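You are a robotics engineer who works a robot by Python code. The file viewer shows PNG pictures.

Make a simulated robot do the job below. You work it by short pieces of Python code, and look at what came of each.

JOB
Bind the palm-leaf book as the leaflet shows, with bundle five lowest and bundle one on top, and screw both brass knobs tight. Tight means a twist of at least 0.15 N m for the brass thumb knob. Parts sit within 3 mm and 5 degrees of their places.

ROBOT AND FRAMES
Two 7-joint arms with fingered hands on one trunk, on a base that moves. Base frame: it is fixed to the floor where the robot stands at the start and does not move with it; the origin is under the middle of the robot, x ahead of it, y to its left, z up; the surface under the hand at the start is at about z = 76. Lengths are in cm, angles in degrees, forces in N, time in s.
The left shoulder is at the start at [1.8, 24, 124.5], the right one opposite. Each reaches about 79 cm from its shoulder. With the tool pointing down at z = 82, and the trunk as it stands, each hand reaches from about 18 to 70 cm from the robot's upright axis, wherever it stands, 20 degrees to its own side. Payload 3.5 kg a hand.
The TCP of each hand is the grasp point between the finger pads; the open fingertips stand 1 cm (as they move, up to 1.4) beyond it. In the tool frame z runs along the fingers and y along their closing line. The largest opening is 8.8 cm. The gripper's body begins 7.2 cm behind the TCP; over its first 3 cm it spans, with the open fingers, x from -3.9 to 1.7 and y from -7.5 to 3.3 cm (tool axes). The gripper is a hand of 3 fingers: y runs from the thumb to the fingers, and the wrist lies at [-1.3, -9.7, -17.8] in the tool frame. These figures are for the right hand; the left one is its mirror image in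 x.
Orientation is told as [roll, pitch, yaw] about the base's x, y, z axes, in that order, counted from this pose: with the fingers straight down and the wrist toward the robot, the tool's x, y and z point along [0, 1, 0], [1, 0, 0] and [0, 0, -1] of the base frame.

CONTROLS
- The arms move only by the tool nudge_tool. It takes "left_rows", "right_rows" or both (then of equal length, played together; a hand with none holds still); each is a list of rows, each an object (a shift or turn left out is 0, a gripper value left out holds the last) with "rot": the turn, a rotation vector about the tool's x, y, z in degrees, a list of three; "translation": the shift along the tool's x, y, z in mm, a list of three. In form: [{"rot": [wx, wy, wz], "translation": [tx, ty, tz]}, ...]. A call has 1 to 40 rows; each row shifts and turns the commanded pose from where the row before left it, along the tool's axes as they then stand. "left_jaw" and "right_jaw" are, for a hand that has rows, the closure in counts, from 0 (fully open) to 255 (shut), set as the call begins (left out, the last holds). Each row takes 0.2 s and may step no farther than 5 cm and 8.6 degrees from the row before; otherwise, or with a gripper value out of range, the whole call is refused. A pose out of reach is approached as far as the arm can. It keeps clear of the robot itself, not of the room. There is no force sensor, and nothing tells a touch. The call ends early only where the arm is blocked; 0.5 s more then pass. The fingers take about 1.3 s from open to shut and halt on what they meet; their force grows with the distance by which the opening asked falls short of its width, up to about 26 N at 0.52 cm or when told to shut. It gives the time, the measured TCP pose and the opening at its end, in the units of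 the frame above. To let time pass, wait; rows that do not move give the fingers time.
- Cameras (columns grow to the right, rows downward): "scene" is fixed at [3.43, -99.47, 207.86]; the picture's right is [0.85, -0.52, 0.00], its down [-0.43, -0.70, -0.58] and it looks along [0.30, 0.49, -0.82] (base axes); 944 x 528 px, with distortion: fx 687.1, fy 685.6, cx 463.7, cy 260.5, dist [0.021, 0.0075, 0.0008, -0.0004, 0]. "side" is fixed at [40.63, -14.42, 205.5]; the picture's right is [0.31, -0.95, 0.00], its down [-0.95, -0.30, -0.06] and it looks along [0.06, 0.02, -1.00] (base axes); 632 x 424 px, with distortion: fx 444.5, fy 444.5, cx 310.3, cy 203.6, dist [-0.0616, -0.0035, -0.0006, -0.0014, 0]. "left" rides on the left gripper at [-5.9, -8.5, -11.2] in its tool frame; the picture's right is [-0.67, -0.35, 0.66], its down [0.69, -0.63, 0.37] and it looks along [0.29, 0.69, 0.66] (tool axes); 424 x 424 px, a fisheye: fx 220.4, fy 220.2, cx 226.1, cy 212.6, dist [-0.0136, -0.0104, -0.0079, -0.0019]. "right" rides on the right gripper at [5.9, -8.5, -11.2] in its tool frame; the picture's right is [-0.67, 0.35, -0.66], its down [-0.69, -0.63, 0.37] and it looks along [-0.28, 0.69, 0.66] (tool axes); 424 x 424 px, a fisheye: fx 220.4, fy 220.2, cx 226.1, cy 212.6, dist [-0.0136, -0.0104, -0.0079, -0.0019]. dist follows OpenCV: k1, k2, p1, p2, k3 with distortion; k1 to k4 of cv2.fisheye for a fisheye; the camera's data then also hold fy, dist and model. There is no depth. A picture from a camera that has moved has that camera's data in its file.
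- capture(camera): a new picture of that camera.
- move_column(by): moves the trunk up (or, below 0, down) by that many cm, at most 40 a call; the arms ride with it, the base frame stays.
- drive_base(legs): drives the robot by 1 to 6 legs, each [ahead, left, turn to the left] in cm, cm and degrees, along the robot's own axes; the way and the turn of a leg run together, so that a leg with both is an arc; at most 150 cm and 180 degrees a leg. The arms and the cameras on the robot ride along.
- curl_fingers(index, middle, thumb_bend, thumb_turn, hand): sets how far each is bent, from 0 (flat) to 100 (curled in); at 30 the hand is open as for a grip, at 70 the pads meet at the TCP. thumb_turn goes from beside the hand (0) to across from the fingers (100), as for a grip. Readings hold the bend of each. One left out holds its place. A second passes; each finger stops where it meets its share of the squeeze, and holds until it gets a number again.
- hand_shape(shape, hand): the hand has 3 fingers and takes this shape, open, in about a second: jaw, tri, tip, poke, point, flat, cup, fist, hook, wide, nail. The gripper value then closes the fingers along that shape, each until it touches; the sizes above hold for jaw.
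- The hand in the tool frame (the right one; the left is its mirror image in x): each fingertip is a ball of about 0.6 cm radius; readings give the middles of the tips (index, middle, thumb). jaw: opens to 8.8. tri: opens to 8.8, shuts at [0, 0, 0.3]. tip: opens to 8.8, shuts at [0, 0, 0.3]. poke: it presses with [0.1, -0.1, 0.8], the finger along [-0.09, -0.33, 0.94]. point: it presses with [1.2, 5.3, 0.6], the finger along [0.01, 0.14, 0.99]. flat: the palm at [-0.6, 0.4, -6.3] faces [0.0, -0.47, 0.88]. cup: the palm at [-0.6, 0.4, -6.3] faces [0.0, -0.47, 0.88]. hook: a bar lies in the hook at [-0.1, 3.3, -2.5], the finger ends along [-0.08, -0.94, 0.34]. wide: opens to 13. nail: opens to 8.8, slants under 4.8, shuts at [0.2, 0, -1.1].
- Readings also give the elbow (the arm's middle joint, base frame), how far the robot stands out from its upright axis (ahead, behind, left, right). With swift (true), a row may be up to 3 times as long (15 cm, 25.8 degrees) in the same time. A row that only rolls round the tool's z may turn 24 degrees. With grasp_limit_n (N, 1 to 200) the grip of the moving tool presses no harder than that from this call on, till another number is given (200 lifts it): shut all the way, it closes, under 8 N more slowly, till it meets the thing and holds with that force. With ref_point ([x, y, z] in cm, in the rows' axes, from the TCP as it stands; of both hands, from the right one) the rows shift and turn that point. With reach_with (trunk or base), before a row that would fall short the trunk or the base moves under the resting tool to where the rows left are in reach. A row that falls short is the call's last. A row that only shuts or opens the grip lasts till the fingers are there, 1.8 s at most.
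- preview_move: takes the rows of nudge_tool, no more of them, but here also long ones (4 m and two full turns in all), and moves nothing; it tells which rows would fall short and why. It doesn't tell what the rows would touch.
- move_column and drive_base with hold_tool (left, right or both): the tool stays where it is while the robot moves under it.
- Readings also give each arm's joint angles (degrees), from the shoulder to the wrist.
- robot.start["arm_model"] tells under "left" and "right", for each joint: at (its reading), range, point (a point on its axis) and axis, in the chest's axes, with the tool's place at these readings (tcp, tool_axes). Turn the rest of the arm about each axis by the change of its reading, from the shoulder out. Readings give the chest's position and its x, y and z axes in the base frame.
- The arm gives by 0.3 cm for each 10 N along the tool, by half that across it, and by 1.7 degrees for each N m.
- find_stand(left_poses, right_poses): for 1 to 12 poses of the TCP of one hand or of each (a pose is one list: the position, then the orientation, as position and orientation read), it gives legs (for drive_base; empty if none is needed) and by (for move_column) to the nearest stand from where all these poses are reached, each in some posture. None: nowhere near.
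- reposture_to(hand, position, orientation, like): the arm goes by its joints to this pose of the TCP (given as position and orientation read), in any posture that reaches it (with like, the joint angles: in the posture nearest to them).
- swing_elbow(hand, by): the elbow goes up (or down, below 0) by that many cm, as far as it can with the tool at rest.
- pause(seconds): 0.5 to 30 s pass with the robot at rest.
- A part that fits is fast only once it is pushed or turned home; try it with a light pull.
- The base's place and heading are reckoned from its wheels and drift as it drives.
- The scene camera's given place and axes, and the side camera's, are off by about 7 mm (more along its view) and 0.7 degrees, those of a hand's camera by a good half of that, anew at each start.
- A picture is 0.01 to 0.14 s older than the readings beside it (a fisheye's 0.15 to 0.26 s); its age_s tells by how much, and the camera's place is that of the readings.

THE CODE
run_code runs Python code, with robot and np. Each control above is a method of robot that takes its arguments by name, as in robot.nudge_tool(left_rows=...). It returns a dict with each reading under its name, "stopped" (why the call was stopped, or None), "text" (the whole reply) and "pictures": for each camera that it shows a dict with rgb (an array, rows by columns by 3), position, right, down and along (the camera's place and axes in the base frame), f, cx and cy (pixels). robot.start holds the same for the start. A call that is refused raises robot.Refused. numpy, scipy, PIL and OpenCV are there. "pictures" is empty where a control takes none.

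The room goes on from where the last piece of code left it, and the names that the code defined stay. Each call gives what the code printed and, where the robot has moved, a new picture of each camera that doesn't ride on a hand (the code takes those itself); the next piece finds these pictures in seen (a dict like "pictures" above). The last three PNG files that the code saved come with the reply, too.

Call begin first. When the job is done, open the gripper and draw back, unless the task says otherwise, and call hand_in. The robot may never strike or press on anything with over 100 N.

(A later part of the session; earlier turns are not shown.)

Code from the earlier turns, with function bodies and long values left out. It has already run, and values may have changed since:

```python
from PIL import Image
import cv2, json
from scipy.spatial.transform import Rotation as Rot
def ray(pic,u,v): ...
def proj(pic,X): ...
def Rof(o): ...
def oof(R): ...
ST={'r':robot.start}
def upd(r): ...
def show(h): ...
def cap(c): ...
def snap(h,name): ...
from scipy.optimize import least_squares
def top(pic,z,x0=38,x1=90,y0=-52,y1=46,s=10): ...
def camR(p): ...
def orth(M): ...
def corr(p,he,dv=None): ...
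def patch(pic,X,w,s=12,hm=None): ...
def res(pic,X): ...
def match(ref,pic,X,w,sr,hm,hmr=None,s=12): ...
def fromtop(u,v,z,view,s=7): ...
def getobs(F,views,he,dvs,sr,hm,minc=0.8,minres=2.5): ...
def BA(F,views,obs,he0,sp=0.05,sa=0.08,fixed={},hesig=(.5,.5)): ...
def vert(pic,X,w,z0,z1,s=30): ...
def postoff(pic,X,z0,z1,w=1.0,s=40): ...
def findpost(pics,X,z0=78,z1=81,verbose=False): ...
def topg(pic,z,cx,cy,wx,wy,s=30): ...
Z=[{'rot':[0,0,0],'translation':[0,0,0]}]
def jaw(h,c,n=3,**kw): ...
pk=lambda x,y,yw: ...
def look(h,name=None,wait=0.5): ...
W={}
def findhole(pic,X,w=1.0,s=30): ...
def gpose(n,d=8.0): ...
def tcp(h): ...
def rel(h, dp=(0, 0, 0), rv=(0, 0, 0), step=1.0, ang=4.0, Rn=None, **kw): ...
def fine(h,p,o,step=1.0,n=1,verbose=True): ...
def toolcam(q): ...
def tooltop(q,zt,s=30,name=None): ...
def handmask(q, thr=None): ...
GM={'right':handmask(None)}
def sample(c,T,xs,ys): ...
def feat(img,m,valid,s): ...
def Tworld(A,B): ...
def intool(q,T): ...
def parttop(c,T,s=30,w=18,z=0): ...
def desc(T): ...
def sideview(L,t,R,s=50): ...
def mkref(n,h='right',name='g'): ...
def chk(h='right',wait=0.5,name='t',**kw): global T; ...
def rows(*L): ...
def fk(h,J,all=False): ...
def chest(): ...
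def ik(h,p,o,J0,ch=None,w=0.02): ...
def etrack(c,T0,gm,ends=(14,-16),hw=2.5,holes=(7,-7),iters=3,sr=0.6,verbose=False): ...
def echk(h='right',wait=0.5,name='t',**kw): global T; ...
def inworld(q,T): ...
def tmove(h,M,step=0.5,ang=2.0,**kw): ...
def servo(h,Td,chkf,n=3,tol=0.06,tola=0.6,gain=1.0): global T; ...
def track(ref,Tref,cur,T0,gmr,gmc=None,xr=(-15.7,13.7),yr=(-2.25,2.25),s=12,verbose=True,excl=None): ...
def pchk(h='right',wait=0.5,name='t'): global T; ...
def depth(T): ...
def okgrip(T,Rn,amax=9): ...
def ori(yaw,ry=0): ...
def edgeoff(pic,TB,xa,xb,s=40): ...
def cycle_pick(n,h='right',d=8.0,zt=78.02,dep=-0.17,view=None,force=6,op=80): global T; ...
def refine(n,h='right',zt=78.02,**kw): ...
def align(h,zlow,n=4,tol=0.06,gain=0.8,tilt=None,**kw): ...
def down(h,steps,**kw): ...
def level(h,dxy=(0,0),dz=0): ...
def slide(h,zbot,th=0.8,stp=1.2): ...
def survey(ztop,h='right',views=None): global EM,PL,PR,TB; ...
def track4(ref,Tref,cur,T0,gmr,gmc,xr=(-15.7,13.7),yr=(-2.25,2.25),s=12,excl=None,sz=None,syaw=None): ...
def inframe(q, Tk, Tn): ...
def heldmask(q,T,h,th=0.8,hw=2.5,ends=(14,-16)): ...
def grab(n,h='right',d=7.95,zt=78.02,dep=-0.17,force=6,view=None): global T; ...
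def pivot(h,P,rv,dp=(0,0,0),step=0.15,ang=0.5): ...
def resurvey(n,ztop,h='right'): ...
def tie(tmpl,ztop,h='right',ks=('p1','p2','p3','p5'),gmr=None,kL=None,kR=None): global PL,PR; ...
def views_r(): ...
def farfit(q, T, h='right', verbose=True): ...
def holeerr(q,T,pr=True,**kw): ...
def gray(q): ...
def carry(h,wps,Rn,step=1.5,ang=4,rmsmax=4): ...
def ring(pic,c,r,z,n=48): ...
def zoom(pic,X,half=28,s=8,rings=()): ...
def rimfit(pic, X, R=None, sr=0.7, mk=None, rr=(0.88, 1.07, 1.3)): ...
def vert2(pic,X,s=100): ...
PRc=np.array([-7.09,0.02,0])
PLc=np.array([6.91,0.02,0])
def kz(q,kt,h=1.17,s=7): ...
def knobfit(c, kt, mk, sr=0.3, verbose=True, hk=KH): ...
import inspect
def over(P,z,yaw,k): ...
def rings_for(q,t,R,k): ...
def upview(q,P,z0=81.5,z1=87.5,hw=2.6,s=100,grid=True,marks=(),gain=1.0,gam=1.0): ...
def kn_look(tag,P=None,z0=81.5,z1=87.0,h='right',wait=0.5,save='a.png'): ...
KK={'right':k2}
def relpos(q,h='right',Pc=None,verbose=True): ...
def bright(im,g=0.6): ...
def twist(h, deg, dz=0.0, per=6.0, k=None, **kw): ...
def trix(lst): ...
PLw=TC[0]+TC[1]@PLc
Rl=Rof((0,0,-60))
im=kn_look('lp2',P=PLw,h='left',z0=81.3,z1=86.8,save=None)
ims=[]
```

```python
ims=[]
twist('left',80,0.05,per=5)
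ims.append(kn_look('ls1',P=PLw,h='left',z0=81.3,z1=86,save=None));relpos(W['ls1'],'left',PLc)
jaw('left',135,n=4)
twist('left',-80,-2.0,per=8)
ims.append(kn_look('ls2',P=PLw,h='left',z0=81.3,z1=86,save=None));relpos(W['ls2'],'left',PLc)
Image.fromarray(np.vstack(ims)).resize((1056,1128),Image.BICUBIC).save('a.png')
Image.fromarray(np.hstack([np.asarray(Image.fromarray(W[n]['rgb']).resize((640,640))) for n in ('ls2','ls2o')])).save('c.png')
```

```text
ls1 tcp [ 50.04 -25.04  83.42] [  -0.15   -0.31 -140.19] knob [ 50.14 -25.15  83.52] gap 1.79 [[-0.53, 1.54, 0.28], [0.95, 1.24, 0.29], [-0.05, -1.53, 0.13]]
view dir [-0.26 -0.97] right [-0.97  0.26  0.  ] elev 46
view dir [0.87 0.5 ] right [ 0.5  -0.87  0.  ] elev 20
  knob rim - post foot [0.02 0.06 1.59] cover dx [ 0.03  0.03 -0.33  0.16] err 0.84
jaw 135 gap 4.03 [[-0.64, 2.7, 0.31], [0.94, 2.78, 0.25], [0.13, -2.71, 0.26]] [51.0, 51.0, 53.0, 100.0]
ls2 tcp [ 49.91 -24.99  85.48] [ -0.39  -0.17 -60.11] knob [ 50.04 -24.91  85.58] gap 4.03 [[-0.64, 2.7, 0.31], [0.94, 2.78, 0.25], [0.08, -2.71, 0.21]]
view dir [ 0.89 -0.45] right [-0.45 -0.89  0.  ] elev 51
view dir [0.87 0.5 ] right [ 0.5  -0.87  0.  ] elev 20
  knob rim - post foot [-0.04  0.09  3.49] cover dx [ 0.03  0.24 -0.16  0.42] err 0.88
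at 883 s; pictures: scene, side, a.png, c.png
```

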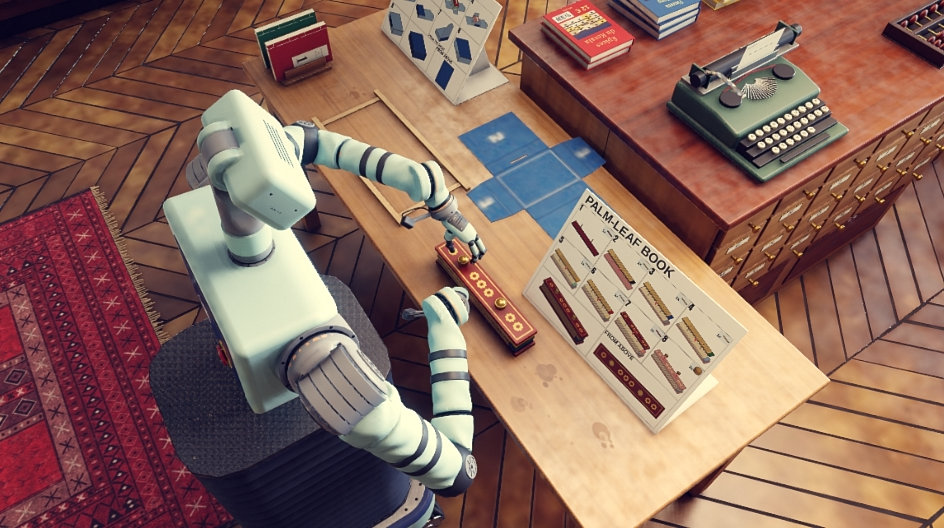

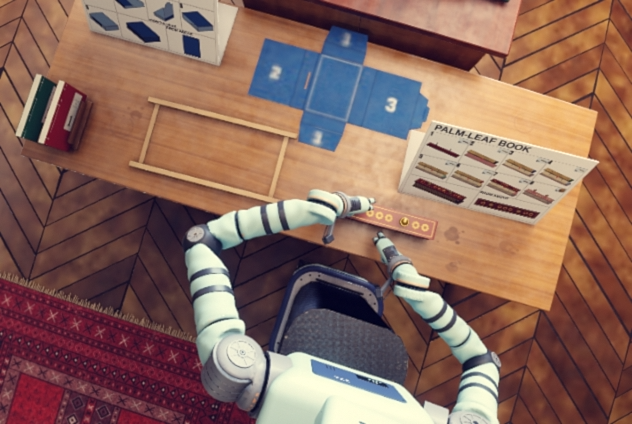

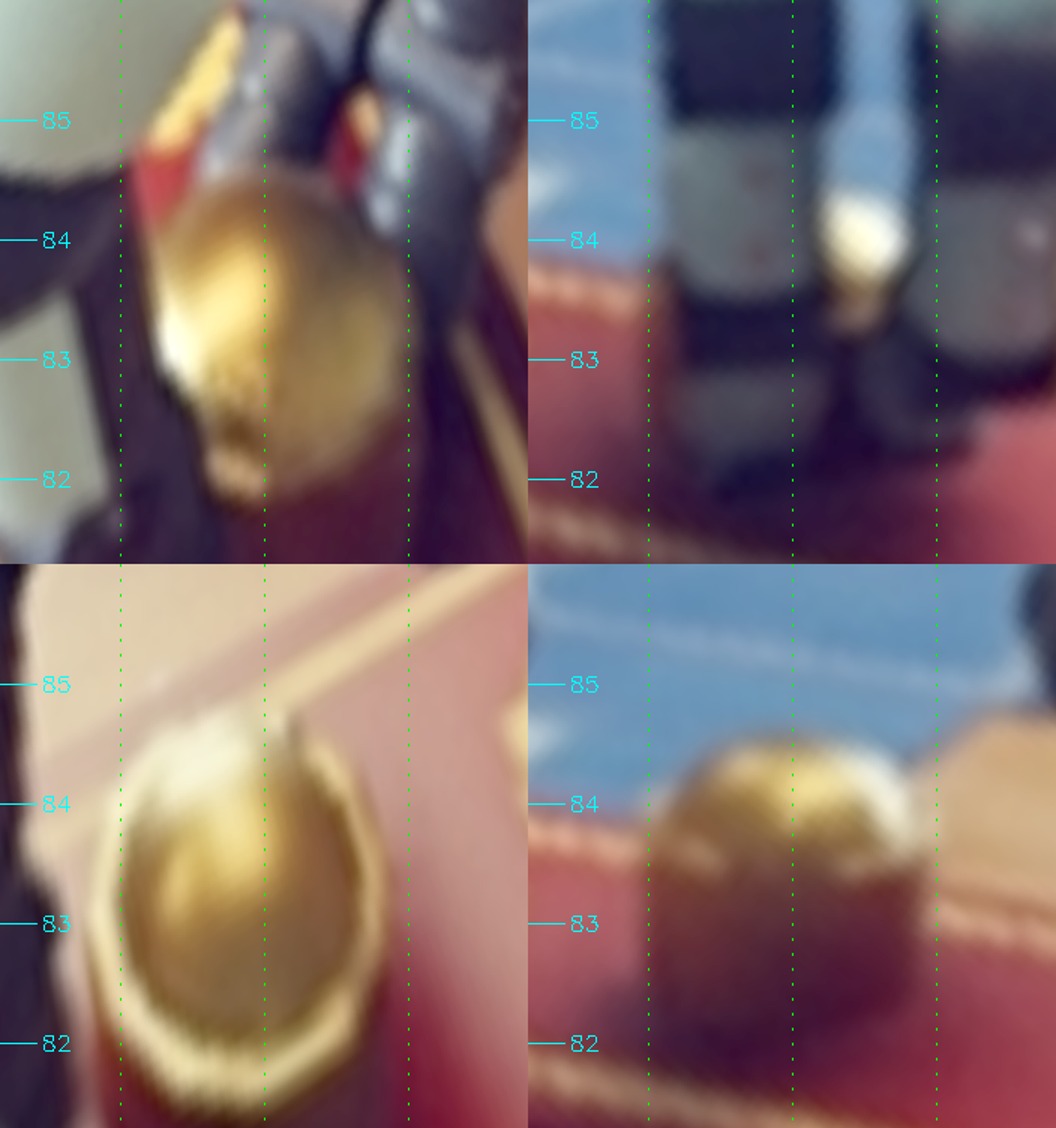

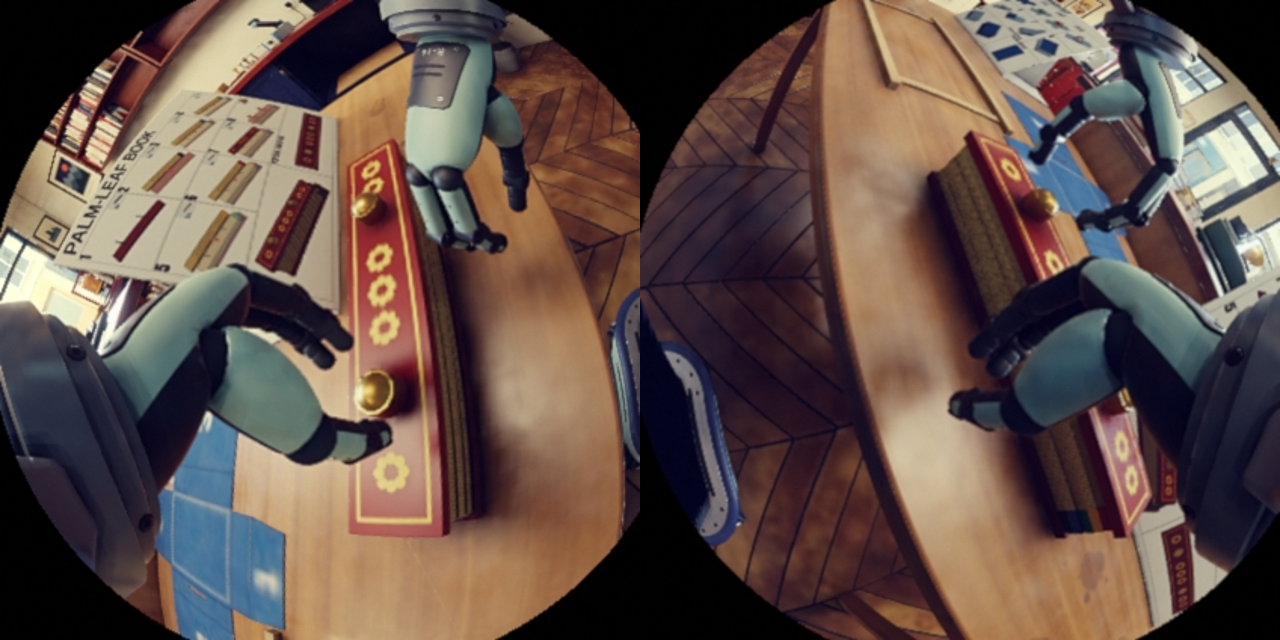

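```python
def gray32(p): return cv2.cvtColor(np.asarray(p['rgb']),cv2.COLOR_RGB2GRAY).astype(np.float32)
def shift_of(ref,cur,box,m=12):
    x0,y0,x1,y1=box;T=ref[y0:y1,x0:x1];S=cur[y0-m:y1+m,x0-m:x1+m]
    r=cv2.matchTemplate(S,T,cv2.TM_CCOEFF_NORMED);_,mx,_,(x,y)=cv2.minMaxLoc(r)
    def sub(a,b,c): d=a-2*b+c;return 0 if d==0 else 0.5*(a-c)/d
    dx=sub(r[y,x-1],r[y,x],r[y,x+1]) if 0<x<2*m else 0;dy=sub(r[y-1,x],r[y,x],r[y+1,x]) if 0<y<2*m else 0
    return np.array([x+dx-m,y+dy-m]),mx
SREF=gray32(cap('scene'));BOXR=(503,312,538,356)
def stroke(h,deg,dz,inc=10,box=BOXR,lim=1.5,chk='scene'):
    ref=gray32(cap(chk));done=0;log=[]
    while done<deg-0.1:
        d=min(inc,deg-done);r=twist(h,d,dz*d/deg,per=5);done+=d
        s,mx=shift_of(ref,gray32(cap(chk)),box);log.append('%d:%.1f,%.1f'%(done,*s))
        if np.linalg.norm(s)>lim or r['stopped']: print('BOOK MOVES',mx);break
    print(' '.join(log));return done
twist('left',-40,0,per=8);rel('left',(0.03,-0.05,-2.0),step=0.5,Rn=Rof((0,0,-20)))
q=look('left','lg1');relpos(q,'left',PLc)
jaw('left',175,n=2);jaw('left',255,n=5,grasp_limit_n=10)
d=stroke('left',120,0.05)
show('left')
jaw('left',135,n=4)
twist('left',-80*d/120,0,per=8)
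REFO=W['lp6o']
def sidecmp(names,P,ref,z0=81.3,z1=85.3):
    out=[]
    for n in names:
        qq=dict(ref);qq['rgb']=W[n]['rgb'];out.append(upview(qq,P,z0,z1,gam=0.7,hw=2.0,s=100))
    return np.hstack(out)
look('left','ls3');look('right','ls3o',0)
Image.fromarray(sidecmp(['lp6o','ls2o','ls3o'],PLw,REFO)).save('a.png')
```

```text
knob rim - post foot [ 0.12 -0.11  1.45] cover dx [ 0.01  0.21 -0.16  0.42] err 0.89
jaw 175 gap 2.69 [[-0.56, 2.03, 0.29], [0.9, 2.02, 0.29], [0.02, -2.17, 0.29]] [57.0, 57.0, 58.0, 100.0]
jaw 255 gap 1.63 [[-0.49, 1.28, 0.31], [0.88, 1.33, 0.29], [-0.03, -1.66, 0.3]] [63.0, 64.0, 62.0, 100.0]
10:0.0,-0.0 20:0.1,-0.1 30:0.1,-0.1 40:0.1,-0.1 50:-0.0,-0.0 60:0.2,-0.3 70:-0.0,-0.0 80:0.1,-0.1 90:-0.0,-0.0 100:0.1,-0.2 110:-0.0,-0.1 120:0.0,-0.1
left t 899.1 [50.0, -25.03, 83.47] [-0.1, -0.4, -140.3] gap 1.6 J [60.9, 30.5, -60.1, 68.2, 133.7, -104.1, -65.2] elb [37.03, -0.85, 106.51]
jaw 135 gap 3.94 [[-0.51, 2.58, 0.31], [0.95, 2.55, 0.29], [0.04, -2.79, 0.32]] [51.0, 51.0, 52.0, 100.0]
view dir [0.87 0.5 ] right [ 0.5  -0.87  0.  ] elev 20
view dir [0.87 0.5 ] right [ 0.5  -0.87  0.  ] elev 20
view dir [0.87 0.5 ] right [ 0.5  -0.87  0.  ] elev 20
at 904 s; pictures: scene, side, a.png
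```

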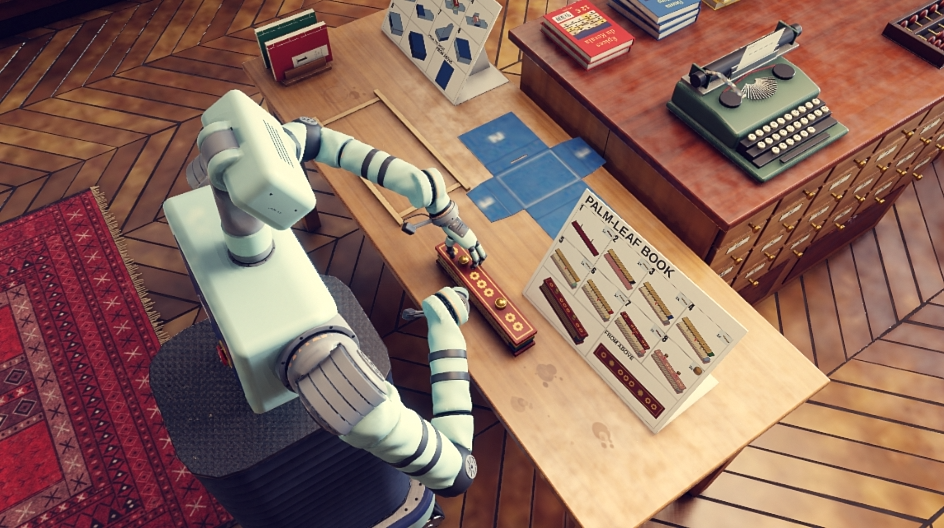

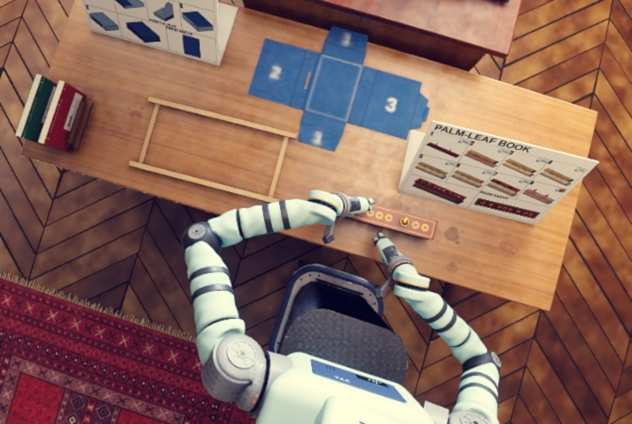

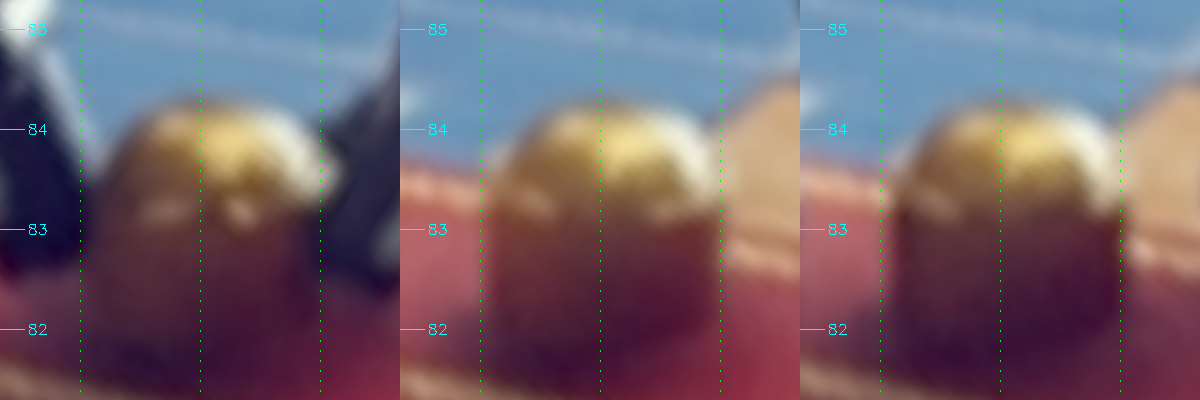

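```python
def upraw(pic_rgb,ref,P,z0,z1,hw,s=100):
    P=np.array(P,float);d=P[:2]-ref['position'][:2];d/=np.linalg.norm(d);u=np.array([d[1],-d[0],0.])
    a=np.arange(-hw,hw,1/s);z=np.arange(z1,z0,-1/s);A,Zz=np.meshgrid(a,z)
    X=np.array([P[0],P[1],0])+A[...,None]*u+Zz[...,None]*np.array([0,0,1.])
    uv=proj(ref,X.reshape(-1,3)).reshape(A.shape+(2,)).astype(np.float32)
    return cv2.remap(np.asarray(pic_rgb).astype(np.float32),uv[...,0],uv[...,1],cv2.INTER_CUBIC)
def kheight(n0,n1,ref,P,zt=(83.3,84.6)):
    A=upraw(W[n0]['rgb'],ref,P,80,86,4);B=upraw(W[n1]['rgb'],ref,P,80,86,4)
    f=lambda I:(I[...,0]+I[...,1]-2*I[...,2])
    y=lambda z:int((86-z)*100)
    sk,m1=shift_of(f(A),f(B),(400-70,y(zt[1]),400+70,y(zt[0])),m=60)
    sc,m2=shift_of(A[...,1].copy(),B[...,1].copy(),(100,y(81.9),700,y(80.5)),m=30)
    print(n0,'->',n1,'knob right,down (mm)',(sk/10).round(2),'%.2f'%m1,'cover',(sc/10).round(2),'%.2f'%m2,' net down %.2f mm'%((sk[1]-sc[1])/10))
kheight('ls2o','ls3o',REFO,PLw)
jaw('left',175,n=2);jaw('left',255,n=5,grasp_limit_n=6)
look('left','lq0');look('right','lq0o',0)
rel('left',(0,0,0.3),step=0.1,Rn=Rof((0,0,-60)))
look('left','lq1');look('right','lq1o',0)
kheight('lq0o','lq1o',REFO,PLw);relpos(W['lq0'],'left',PLc);relpos(W['lq1'],'left',PLc)
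Image.fromarray(sidecmp(['ls3o','lq0o','lq1o'],PLw,REFO)).save('a.png')
```

```text
ls2o -> ls3o knob right,down (mm) [ 0.28 -0.12] 1.00 cover [ 0.36 -0.29] 0.97  net down 0.17 mm
jaw 175 gap 2.86 [[-0.5, 2.04, 0.3], [0.96, 2.04, 0.36], [-0.03, -2.08, 0.3]] [58.0, 58.0, 57.0, 100.0]
jaw 255 gap 1.95 [[-0.47, 1.5, 0.35], [0.84, 1.39, 0.29], [0.03, -1.72, 0.23]] [62.0, 63.0, 60.0, 100.0]
lq0o -> lq1o knob right,down (mm) [ 0.08 -0.07] 1.00 cover [-0.21 -0.12] 0.99  net down 0.04 mm
  knob rim - post foot [-0.03 -0.07  1.43] cover dx [ 0.03  0.16 -0.07  0.37] err 0.92
  knob rim - post foot [-0.05 -0.02  1.62] cover dx [ 0.14  0.2  -0.24  0.21] err 0.93
view dir [0.87 0.5 ] right [ 0.5  -0.87  0.  ] elev 20
view dir [0.87 0.5 ] right [ 0.5  -0.87  0.  ] elev 20
view dir [0.87 0.5 ] right [ 0.5  -0.87  0.  ] elev 20
at 909 s; pictures: scene, side, a.png
```

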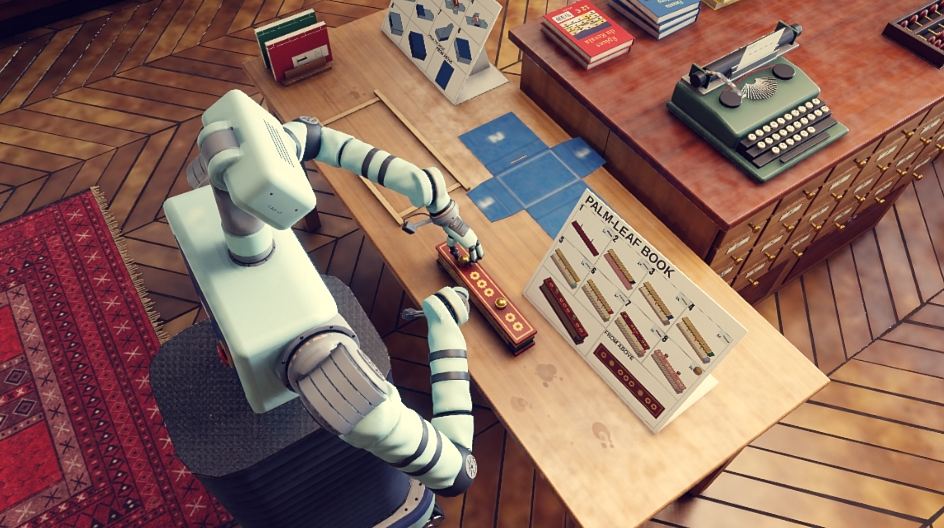

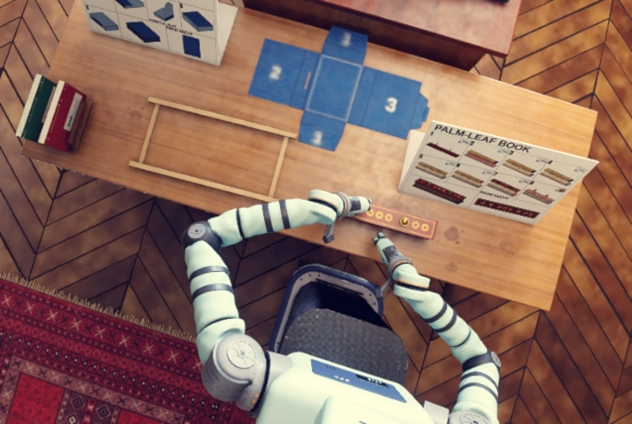

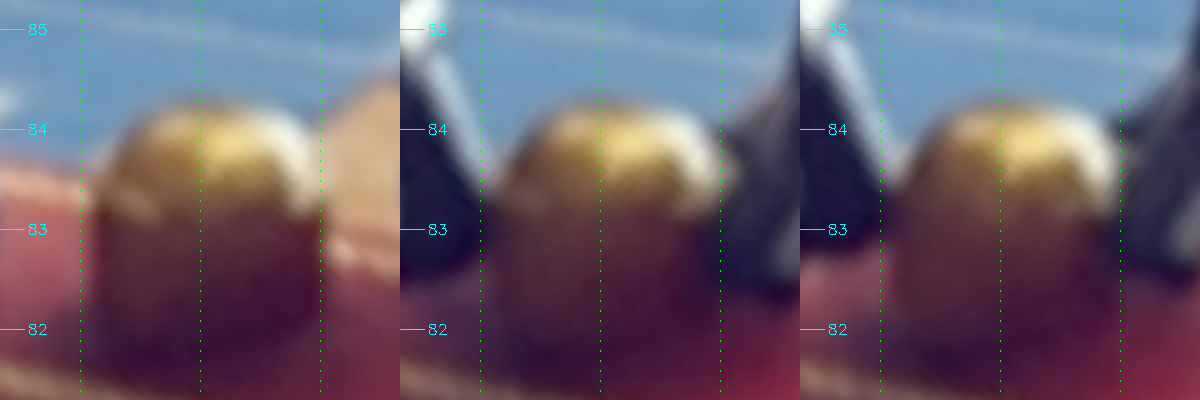

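```python
jaw('left',135,n=4)
rel('left',(0,0,-0.3),step=0.15,Rn=Rof((0,0,-60)))
NS={'left':3,'right':0}
def cycle_left():
    twist('left',-40,0,per=8)
    upd(robot.nudge_tool(left_rows=Z*2,left_jaw=175));r=upd(robot.nudge_tool(left_rows=Z*5,left_jaw=255,grasp_limit_n=10));g0=r['left_finger_gap']
    d=stroke('left',120,0.02)
    r=ST['r'];print('gap',g0,r['left_finger_gap'],r['left_fingertips'],r['left_position'],r['left_orientation'])
    upd(robot.nudge_tool(left_rows=Z*4,left_jaw=135))
    twist('left',40-d,0,per=8)
    NS['left']+=1;n='ls%d'%NS['left'];look('left',n);look('right',n+'o',0)
    kheight('ls2o',n+'o',REFO,PLw);relpos(W[n],'left',PLc)
    return d
for i in range(3):
    d=cycle_left()
    if d<120: break
Image.fromarray(sidecmp(['ls2o','ls%do'%(NS['left']-1),'ls%do'%NS['left']],PLw,REFO)).save('a.png')
```

```text
jaw 135 gap 4.02 [[-0.51, 2.72, 0.37], [0.91, 2.77, 0.23], [0.1, -2.79, 0.3]] [51.0, 51.0, 52.0, 100.0]
10:0.0,-0.0 20:-0.0,-0.0 30:-0.0,-0.0 40:-0.0,-0.0 50:-0.0,-0.0 60:-0.0,-0.0 70:-0.0,-0.0 80:-0.0,-0.0 90:-0.0,-0.0 100:-0.0,-0.0 110:-0.0,-0.0 120:-0.0,-0.0
gap 1.82 1.77 [[-0.52, 1.49, 0.35], [0.91, 1.4, 0.38], [-0.06, -1.6, 0.22]] [50.11, -24.97, 83.55] [-0.1, -0.5, -140.3]
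ls2o -> ls4o knob right,down (mm) [ 0.39 -0.19] 1.00 cover [ 1.05 -0.71] 0.97  net down 0.52 mm
  knob rim - post foot [-0.19 -0.04  1.48] cover dx [ 0.18  0.21 -0.12 -0.06] err 0.88
10:0.0,0.0 20:-0.0,0.0 30:0.0,0.0 40:0.0,0.0 50:0.0,0.0 60:0.0,-0.0 70:0.0,0.0 80:0.0,0.0 90:0.0,0.0 100:0.0,0.0 110:0.0,0.0 120:0.0,0.0
gap 1.61 1.5 [[-0.53, 1.22, 0.28], [0.85, 1.33, 0.38], [-0.11, -1.64, 0.31]] [50.09, -24.87, 83.52] [-0.2, -0.5, -140.2]
ls2o -> ls5o knob right,down (mm) [ 1.17 -0.31] 1.00 cover [ 1.26 -1.28] 0.96  net down 0.97 mm
  knob rim - post foot [-0.36 -0.08  1.51] cover dx [ 0.32  0.21 -0.14 -0.33] err 0.89
10:0.0,0.0 20:-0.0,0.0 30:-0.0,0.0 40:0.0,0.0 50:-0.0,0.0 60:-0.0,0.0 70:-0.0,0.0 80:-0.0,0.0 90:-0.0,0.0 100:-0.0,0.0 110:-0.2,0.2 120:-0.0,0.1
gap 1.94 2.01 [[-0.45, 1.38, 0.32], [1.02, 1.27, 0.23], [-0.04, -1.61, 0.07]] [50.12, -24.98, 83.55] [0.0, -0.4, -140.3]
ls2o -> ls6o knob right,down (mm) [1.24 0.03] 1.00 cover [ 1.44 -1.1 ] 0.97  net down 1.14 mm
  knob rim - post foot [-0.31 -0.17  1.53] cover dx [ 0.26  0.29 -0.14 -0.3 ] err 0.88
view dir [0.87 0.5 ] right [ 0.5  -0.87  0.  ] elev 20
view dir [0.87 0.5 ] right [ 0.5  -0.87  0.  ] elev 20
view dir [0.87 0.5 ] right [ 0.5  -0.87  0.  ] elev 20
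at 969 s; pictures: scene, side, a.png
```

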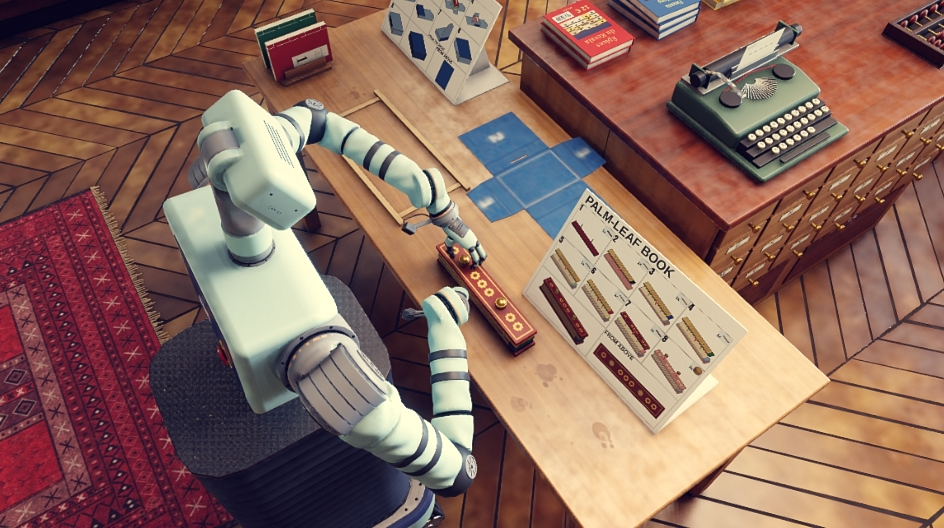

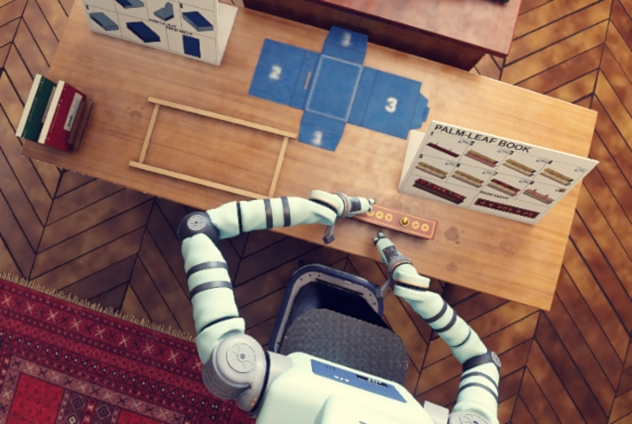

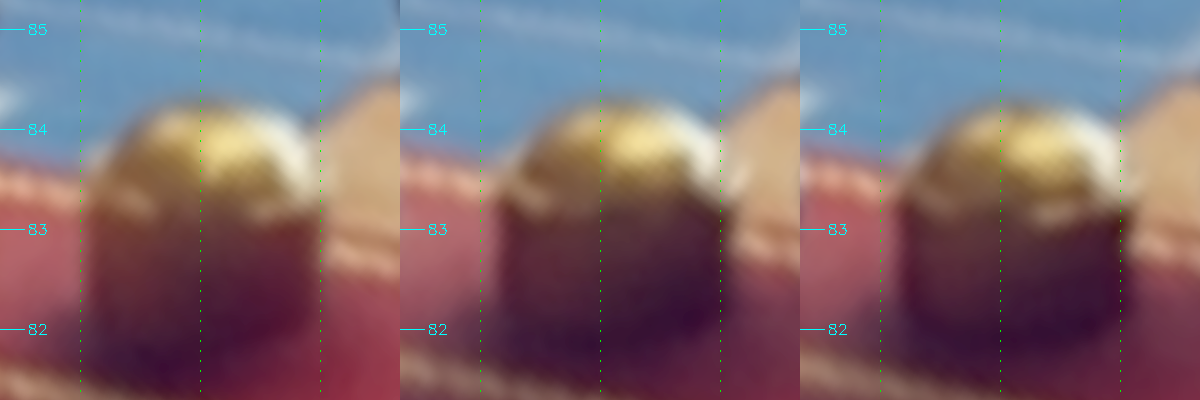

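```python
show('left')
rel('left',(0.22,0.1,-0.1),step=0.1,Rn=Rof((0,0,-60)))
for i in range(4):
    d=cycle_left()
    if d<120: break
show('left')
Image.fromarray(sidecmp(['ls2o','ls%do'%(NS['left']-1),'ls%do'%NS['left']],PLw,REFO)).save('a.png')
```

```text
left t 968.8 [49.95, -25.28, 83.74] [-0.4, -0.1, -60.6] gap 4.12 J [53.3, 49.1, -67.6, 104.7, 72.2, -50.7, 21.1] elb [32.55, 8.24, 107.59]
10:-0.0,-0.0 20:-0.0,-0.0 30:0.0,-0.0 40:-0.0,-0.0 50:-0.0,-0.0 60:-0.0,-0.0 70:-0.0,-0.0 80:-0.0,-0.0 90:-0.0,-0.0 100:-0.0,-0.0 110:-0.1,-0.1 120:-0.2,-0.2
gap 1.88 1.9 [[-0.62, 1.55, 0.3], [0.95, 1.26, 0.34], [0.02, -1.48, 0.23]] [50.26, -25.07, 83.37] [-0.1, -0.5, -140.3]
ls2o -> ls7o knob right,down (mm) [0.57 0.02] 1.00 cover [ 0.55 -1.51] 0.97  net down 1.53 mm
  knob rim - post foot [0.01 0.02 1.5 ] cover dx [ 0.19  0.29 -0.31 -0.43] err 0.88
10:0.0,-0.0 20:0.0,-0.0 30:0.0,-0.0 40:0.0,-0.0 50:0.0,-0.0 60:0.0,-0.1 70:-0.0,-0.1 80:-0.0,-0.1 90:-0.0,-0.1 100:-0.1,-0.3 110:-0.1,-0.3 120:-0.2,-0.4
gap 1.34 1.37 [[-0.52, 1.27, 0.38], [0.97, 1.12, 0.33], [0.0, -1.5, 0.17]] [50.35, -24.96, 83.48] [0.0, -0.5, -140.1]
ls2o -> ls8o knob right,down (mm) [-0.41 -0.2 ] 0.99 cover [-0.2  -2.08] 0.95  net down 1.88 mm
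  knob rim - post foot [ 0.   -0.13  1.37] cover dx [ 0.37  0.47 -0.17 -0.41] err 0.93
10:0.0,-0.0 20:0.4,-0.3 30:0.7,-0.6 40:0.9,-0.7 50:0.9,-0.8 60:0.9,-0.7 70:0.9,-0.7 80:0.8,-0.7 90:0.1,0.1 100:0.1,0.1 110:0.5,0.7 120:0.5,0.8
gap 1.77 1.61 [[-0.47, 1.05, 0.27], [0.9, 1.35, 0.24], [0.0, -1.67, 0.26]] [50.27, -24.8, 83.54] [-0.1, -0.6, -140.1]
ls2o -> ls9o knob right,down (mm) [ 3.01 -0.64] 1.00 cover [ 3. -3.] 0.93  net down 2.36 mm
  knob rim - post foot [-0.45  0.    1.38] cover dx [ 0.44  0.19 -0.11 -1.59] err 0.88
10:-0.2,0.1 20:0.0,-0.0 30:0.0,-0.0 40:0.0,-0.0 50:0.0,-0.0 60:-0.2,0.1 70:-0.0,-0.1 80:-0.0,-0.1 90:0.0,-0.1 100:0.0,-0.1 110:0.1,0.0 120:0.1,0.3
gap 1.91 1.71 [[-0.53, 1.37, 0.29], [1.03, 1.5, 0.29], [-0.01, -1.44, 0.24]] [50.32, -24.9, 83.42] [-0.2, -0.3, -140.3]
ls2o -> ls10o knob right,down (mm) [3.17 0.1 ] 1.00 cover [ 3.  -2.5] 0.95  net down 2.60 mm
  knob rim - post foot [-0.29 -0.04  1.43] cover dx [ 0.34  0.21 -0.27 -1.18] err 0.88
left t 1048.4 [50.24, -25.23, 83.68] [-0.5, 0.0, -60.1] gap 4.1 J [68.6, 51.9, -88.0, 104.2, 67.7, -35.6, 29.5] elb [35.55, 7.47, 113.89]
view dir [0.87 0.5 ] right [ 0.5  -0.87  0.  ] elev 20
view dir [0.87 0.5 ] right [ 0.5  -0.87  0.  ] elev 20
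view dir [0.87 0.5 ] right [ 0.5  -0.87  0.  ] elev 20
at 1048 s; pictures: scene, side, a.png
```

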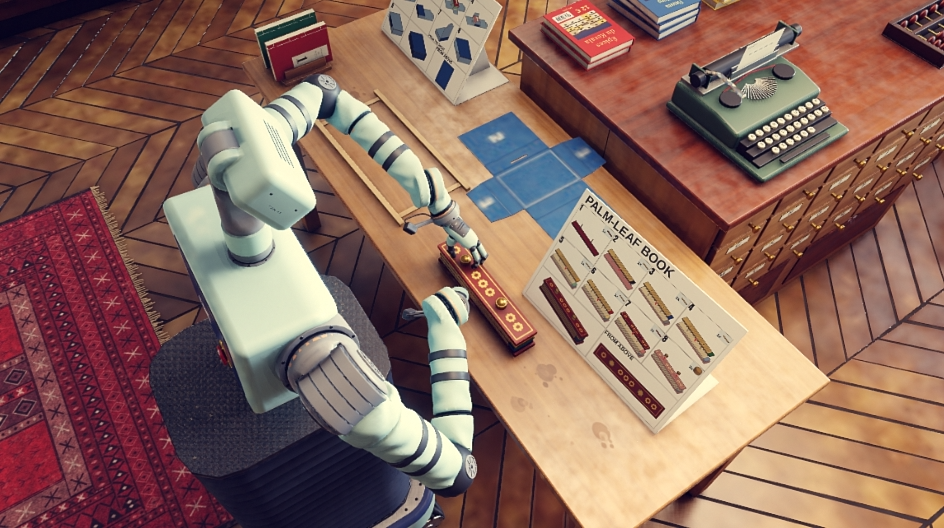

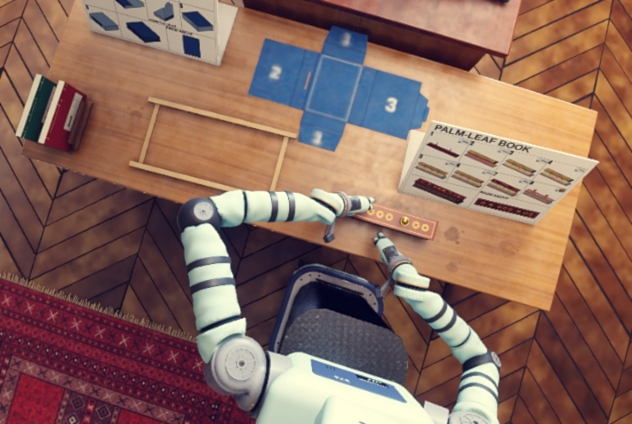

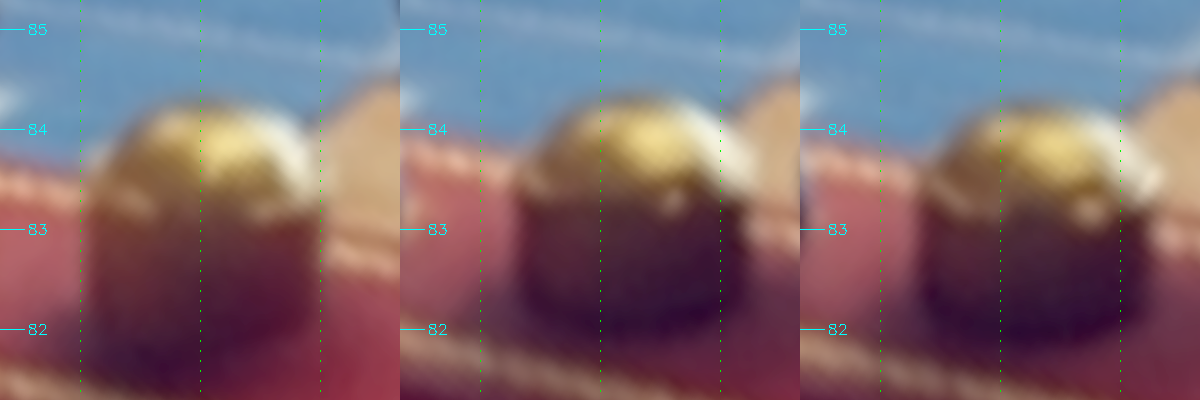

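```python
def recentre(h,yaw,J0,zrim=1.38):
    Pc=PLc if h=='left' else PRc;R=Rof((0,0,yaw))
    q=look(h);d,Tk=relpos(q,h,Pc);P=Tk[0]+Tk[1]@Pc
    t,_=tcp(h)
    rel(h,(0,0,max(0.1,87.5-t[2])),step=1.5)
    p,o=over(P,87.5,yaw,KK[h]);J,e,el=ik(h,p,o,J0)
    upd(robot.reposture_to(hand=h,position=[float(v) for v in p],orientation=[0,0,yaw],like=[float(j) for j in J]));show(h)
    for z in (3.2,zrim):
        q=look(h);d,Tk=relpos(q,h,Pc);t,Rn=q['tcp']
        rel(h,np.array([0,0,z])-d,np.degrees(Rot.from_matrix(R@Rn.T).as_rotvec()),step=0.7,Rn=Rn)
    q=look(h);d,Tk=relpos(q,h,Pc);return q,d,Tk
JL=[34,36,-41,103,72,-73,12]
q,d,Tk=recentre('left',-60,JL)
TC=(np.array([Tk[0][0],Tk[0][1]-0.2,82.25]),Tk[1]);print(TC[0],oof(TC[1]))
Image.fromarray(bright(kz(q,KK['left']),0.8)).save('a.png')
```

```text
knob rim - post foot [-0.29 -0.04  1.42] cover dx [ 0.36  0.21 -0.28 -1.15] err 0.88
left t 1051.4 [50.47, -25.03, 87.42] [-0.2, -0.3, -60.1] gap 4.1 J [39.2, 39.7, -41.3, 107.7, 77.0, -76.4, 17.7] elb [29.07, 6.27, 101.36]
  knob rim - post foot [-0.15  0.09  5.38] cover dx [ 0.44  0.19 -0.08 -1.25] err 0.85
  knob rim - post foot [-0.02 -0.03  3.22] cover dx [ 0.44  0.22 -0.18 -1.25] err 0.87
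  knob rim - post foot [-0.04 -0.13  1.39] cover dx [ 0.44  0.14 -0.03 -1.24] err 0.88
[ 50.74 -32.21  82.25] [0.   0.   0.64]
at 1055 s; pictures: scene, side, a.png
```

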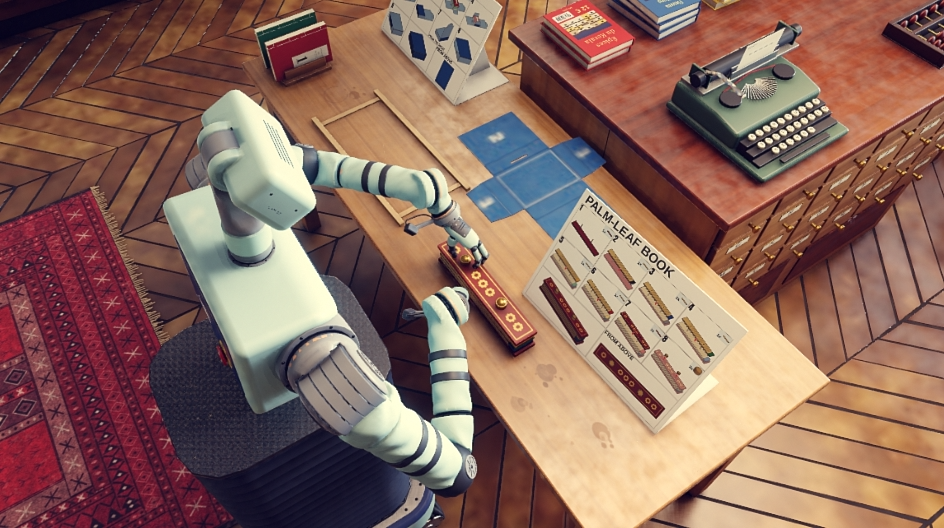

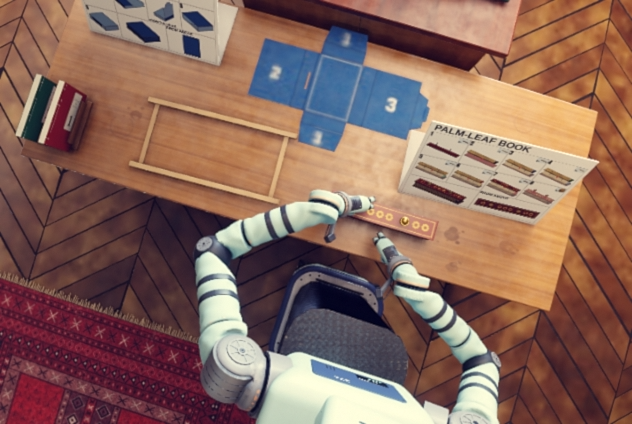

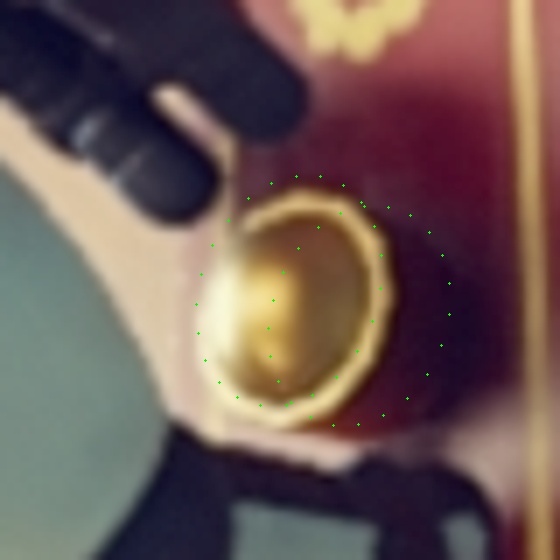

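```python
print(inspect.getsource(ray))
def camrot(qa,qb,h,verbose=True):
    # small motion of the hand between two pictures, from the pictures alone (base axes, about the TCP)
    ga=cv2.cvtColor(np.asarray(qa['rgb']),cv2.COLOR_RGB2GRAY);gb=cv2.cvtColor(np.asarray(qb['rgb']),cv2.COLOR_RGB2GRAY)
    m=(cv2.dilate(GM[h],np.ones((21,21),np.uint8))==0).astype(np.uint8)
    yy,xx=np.mgrid[:424,:424];m[(xx-qa['cx'])**2+(yy-qa['cy'])**2>205**2]=0
    p0=cv2.goodFeaturesToTrack(ga,400,0.005,6,mask=m)
    p1,st,er=cv2.calcOpticalFlowPyrLK(ga,gb,p0,None,winSize=(13,13),maxLevel=2)
    p0=p0[st[:,0]==1,0].astype(float);p1=p1[st[:,0]==1,0].astype(float)
    D=np.array([ray(qa,*p) for p in p0]);D/=np.linalg.norm(D,axis=1)[:,None];c=qa['position']
    dist=np.full(len(D),200.)
    for i,d in enumerate(D):
        if d[2]<-0.02:
            X=c+d*(76.05-c[2])/d[2];Xc=c+d*(82.25-c[2])/d[2]
            if abs(Xc[0]-TC[0][0])<3.5 and abs(Xc[1]-TC[0][1])<18: dist[i]=np.nan
            elif 38.5<X[0]<95 and -88<X[1]<75: dist[i]=np.linalg.norm(X-c)
            else: dist[i]=min(200,c[2]/-d[2])
        if d[0]>0.05:
            s=(68-c[0])/d[0];X=c+d*s
            if -80<X[1]<-33 and 80<X[2]<104: dist[i]=s
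    ok=np.isfinite(dist);X=(c+D*dist[:,None])[ok];p0=p0[ok];p1=p1[ok];t=qa['tcp'][0]
    def f(x):
        Rm=Rot.from_rotvec(np.radians(x[:3])).as_matrix()
        return np.concatenate([(proj(qa,(X-t-x[3:])@Rm+t)-p1).ravel(),x[3:]*0.3])
    s=least_squares(f,np.zeros(6),loss='cauchy',f_scale=0.15)
    if verbose: print('  hand moved: rot',s.x[:3].round(2),'shift',s.x[3:].round(2),'n',len(X),'med res %.2f'%np.median(np.abs(s.fun)))
    return s.x
def cyc(h,deg=120,back=40,lim=10,ref='ls10o',REF=None,P=None,box=BOXR,chk='scene',dz=0.02,pre=None):
    o='left' if h=='right' else 'right';N=lambda **k:upd(robot.nudge_tool(**k))
    pre=back if pre is None else pre
    if pre: twist(h,-pre,0,per=8)
    N(**{h+'_rows':Z*2,h+'_jaw':175});r=N(**{h+'_rows':Z*5,h+'_jaw':255},grasp_limit_n=lim);g0=r[h+'_finger_gap']
    d=stroke(h,deg,dz,box=box,chk=chk)
    NS[h]+=1;n=h[0]+'s%d'%NS[h]
    qa=look(h,n+'A');r=ST['r'];print(n,'gap',g0,r[h+'_finger_gap'],r[h+'_fingertips'],r[h+'_position'],r[h+'_orientation'])
    N(**{h+'_rows':Z*4,h+'_jaw':135});qb=look(h,n+'B');camrot(qa,qb,h)
    twist(h,back-d,0,per=8)
    look(h,n);look(o,n+'o',0)
    if ref: kheight(ref,n+'o',REF,P)
    relpos(W[n],h,PLc if h=='left' else PRc)
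    return d
rel('left',(0.02,0.1,-0.08),step=0.1,Rn=Rof((0,0,-60)))
PL2=PLw+[0.5,0,0]
for i in range(2):
    d=cyc('left',REF=REFO,P=PL2)
    if d<120: break
Image.fromarray(sidecmp(['ls10o','ls%do'%(NS['left']-1),'ls%do'%NS['left']],PL2,REFO)).save('a.png')
```

```text
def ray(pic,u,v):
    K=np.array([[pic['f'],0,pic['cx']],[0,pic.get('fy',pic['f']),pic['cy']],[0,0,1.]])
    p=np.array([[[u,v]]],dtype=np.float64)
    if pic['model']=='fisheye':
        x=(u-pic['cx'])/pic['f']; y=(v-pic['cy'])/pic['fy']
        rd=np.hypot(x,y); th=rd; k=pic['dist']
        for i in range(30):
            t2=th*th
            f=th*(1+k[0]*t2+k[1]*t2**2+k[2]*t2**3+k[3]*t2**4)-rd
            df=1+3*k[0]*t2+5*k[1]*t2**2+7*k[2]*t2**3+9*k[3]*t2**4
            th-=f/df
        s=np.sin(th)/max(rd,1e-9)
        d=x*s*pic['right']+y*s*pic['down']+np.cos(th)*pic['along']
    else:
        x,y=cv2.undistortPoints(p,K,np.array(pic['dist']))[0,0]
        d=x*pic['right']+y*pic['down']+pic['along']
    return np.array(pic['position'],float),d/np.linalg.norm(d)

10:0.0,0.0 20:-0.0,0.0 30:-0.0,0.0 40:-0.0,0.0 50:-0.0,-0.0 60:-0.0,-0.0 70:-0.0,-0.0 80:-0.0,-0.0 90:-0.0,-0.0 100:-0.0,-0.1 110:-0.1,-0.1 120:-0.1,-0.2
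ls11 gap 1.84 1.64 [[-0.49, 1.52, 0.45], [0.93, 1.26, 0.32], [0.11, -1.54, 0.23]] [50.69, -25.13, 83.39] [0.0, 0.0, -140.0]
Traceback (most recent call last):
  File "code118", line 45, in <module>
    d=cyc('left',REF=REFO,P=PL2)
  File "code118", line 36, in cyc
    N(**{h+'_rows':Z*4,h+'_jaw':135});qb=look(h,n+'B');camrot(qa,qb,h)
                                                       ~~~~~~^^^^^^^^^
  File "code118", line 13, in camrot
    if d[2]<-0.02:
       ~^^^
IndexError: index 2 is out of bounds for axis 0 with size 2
at 1071 s; pictures: scene, side
```

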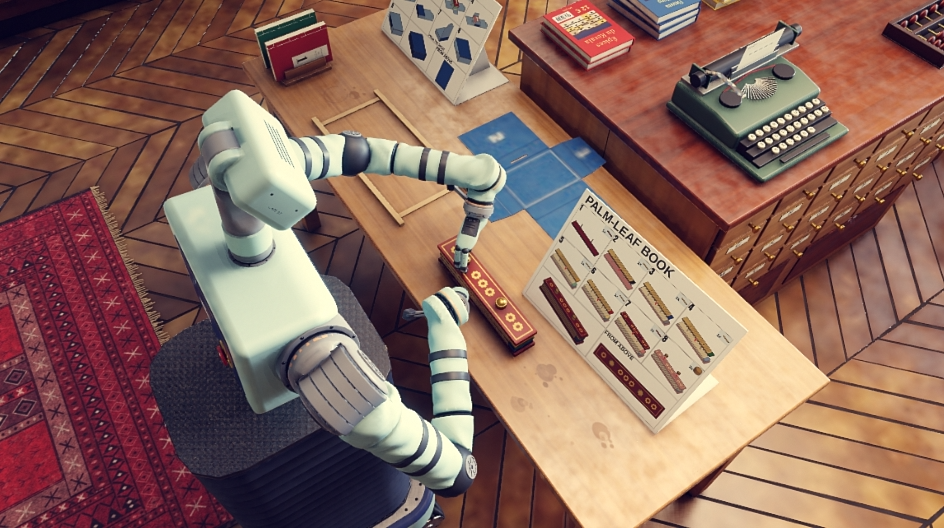

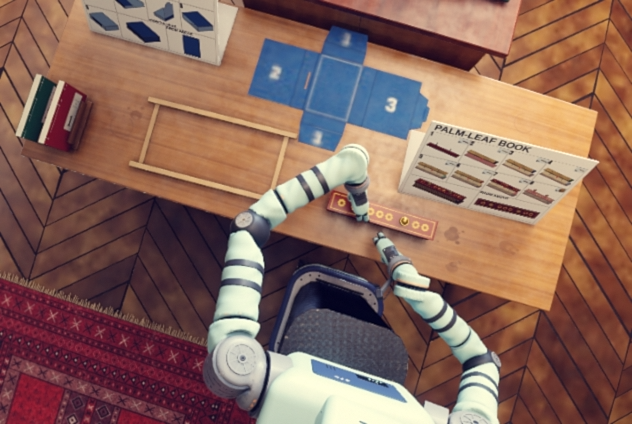

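```python
src=inspect.getsource(camrot).replace("ray(qa,*p) for","ray(qa,*p)[1] for");exec(src)
camrot(W['ls11A'],W['ls11B'],'left')
twist('left',-80,0,per=8);look('left','ls11');look('right','ls11o',0);kheight('ls10o','ls11o',REFO,PL2);relpos(W['ls11'],'left',PLc)
d=cyc('left',REF=REFO,P=PL2)
Image.fromarray(sidecmp(['ls10o','ls%do'%(NS['left']-1),'ls%do'%NS['left']],PL2,REFO)).save('a.png')
```

```text
hand moved: rot [0.03 0.01 0.05] shift [ 0.08  0.05 -0.07] n 266 med res 0.11
ls10o -> ls11o knob right,down (mm) [-0.66  0.14] 1.00 cover [-0.29 -0.11] 0.99  net down 0.25 mm
  knob rim - post foot [ 0.09 -0.03  1.33] cover dx [ 0.02  0.29 -0.02  0.02] err 0.86
10:0.1,-0.0 20:0.0,-0.0 30:0.0,-0.0 40:0.2,-0.2 50:0.1,-0.1 60:-0.0,-0.0 70:0.0,-0.1 80:0.0,-0.1 90:-0.1,-0.0 100:-0.1,-0.0 110:-0.1,-0.0 120:-0.1,-0.0
ls12 gap 1.88 1.89 [[-0.54, 1.45, 0.25], [0.89, 1.36, 0.25], [0.01, -1.63, 0.23]] [50.5, -24.93, 83.35] [-0.3, 0.2, -139.8]
  hand moved: rot [-0.01 -0.01 -0.06] shift [0.12 0.06 0.04] n 266 med res 0.39
ls10o -> ls12o knob right,down (mm) [-0.07 -0.37] 1.00 cover [-1.22 -1.3 ] 0.98  net down 0.93 mm
  knob rim - post foot [-0.11  0.02  1.27] cover dx [ 0.11  0.32 -0.19 -0.6 ] err 0.87
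view dir [0.87 0.49] right [ 0.49 -0.87  0.  ] elev 19
view dir [0.87 0.49] right [ 0.49 -0.87  0.  ] elev 19
view dir [0.87 0.49] right [ 0.49 -0.87  0.  ] elev 19
at 1096 s; pictures: scene, side, a.png
```

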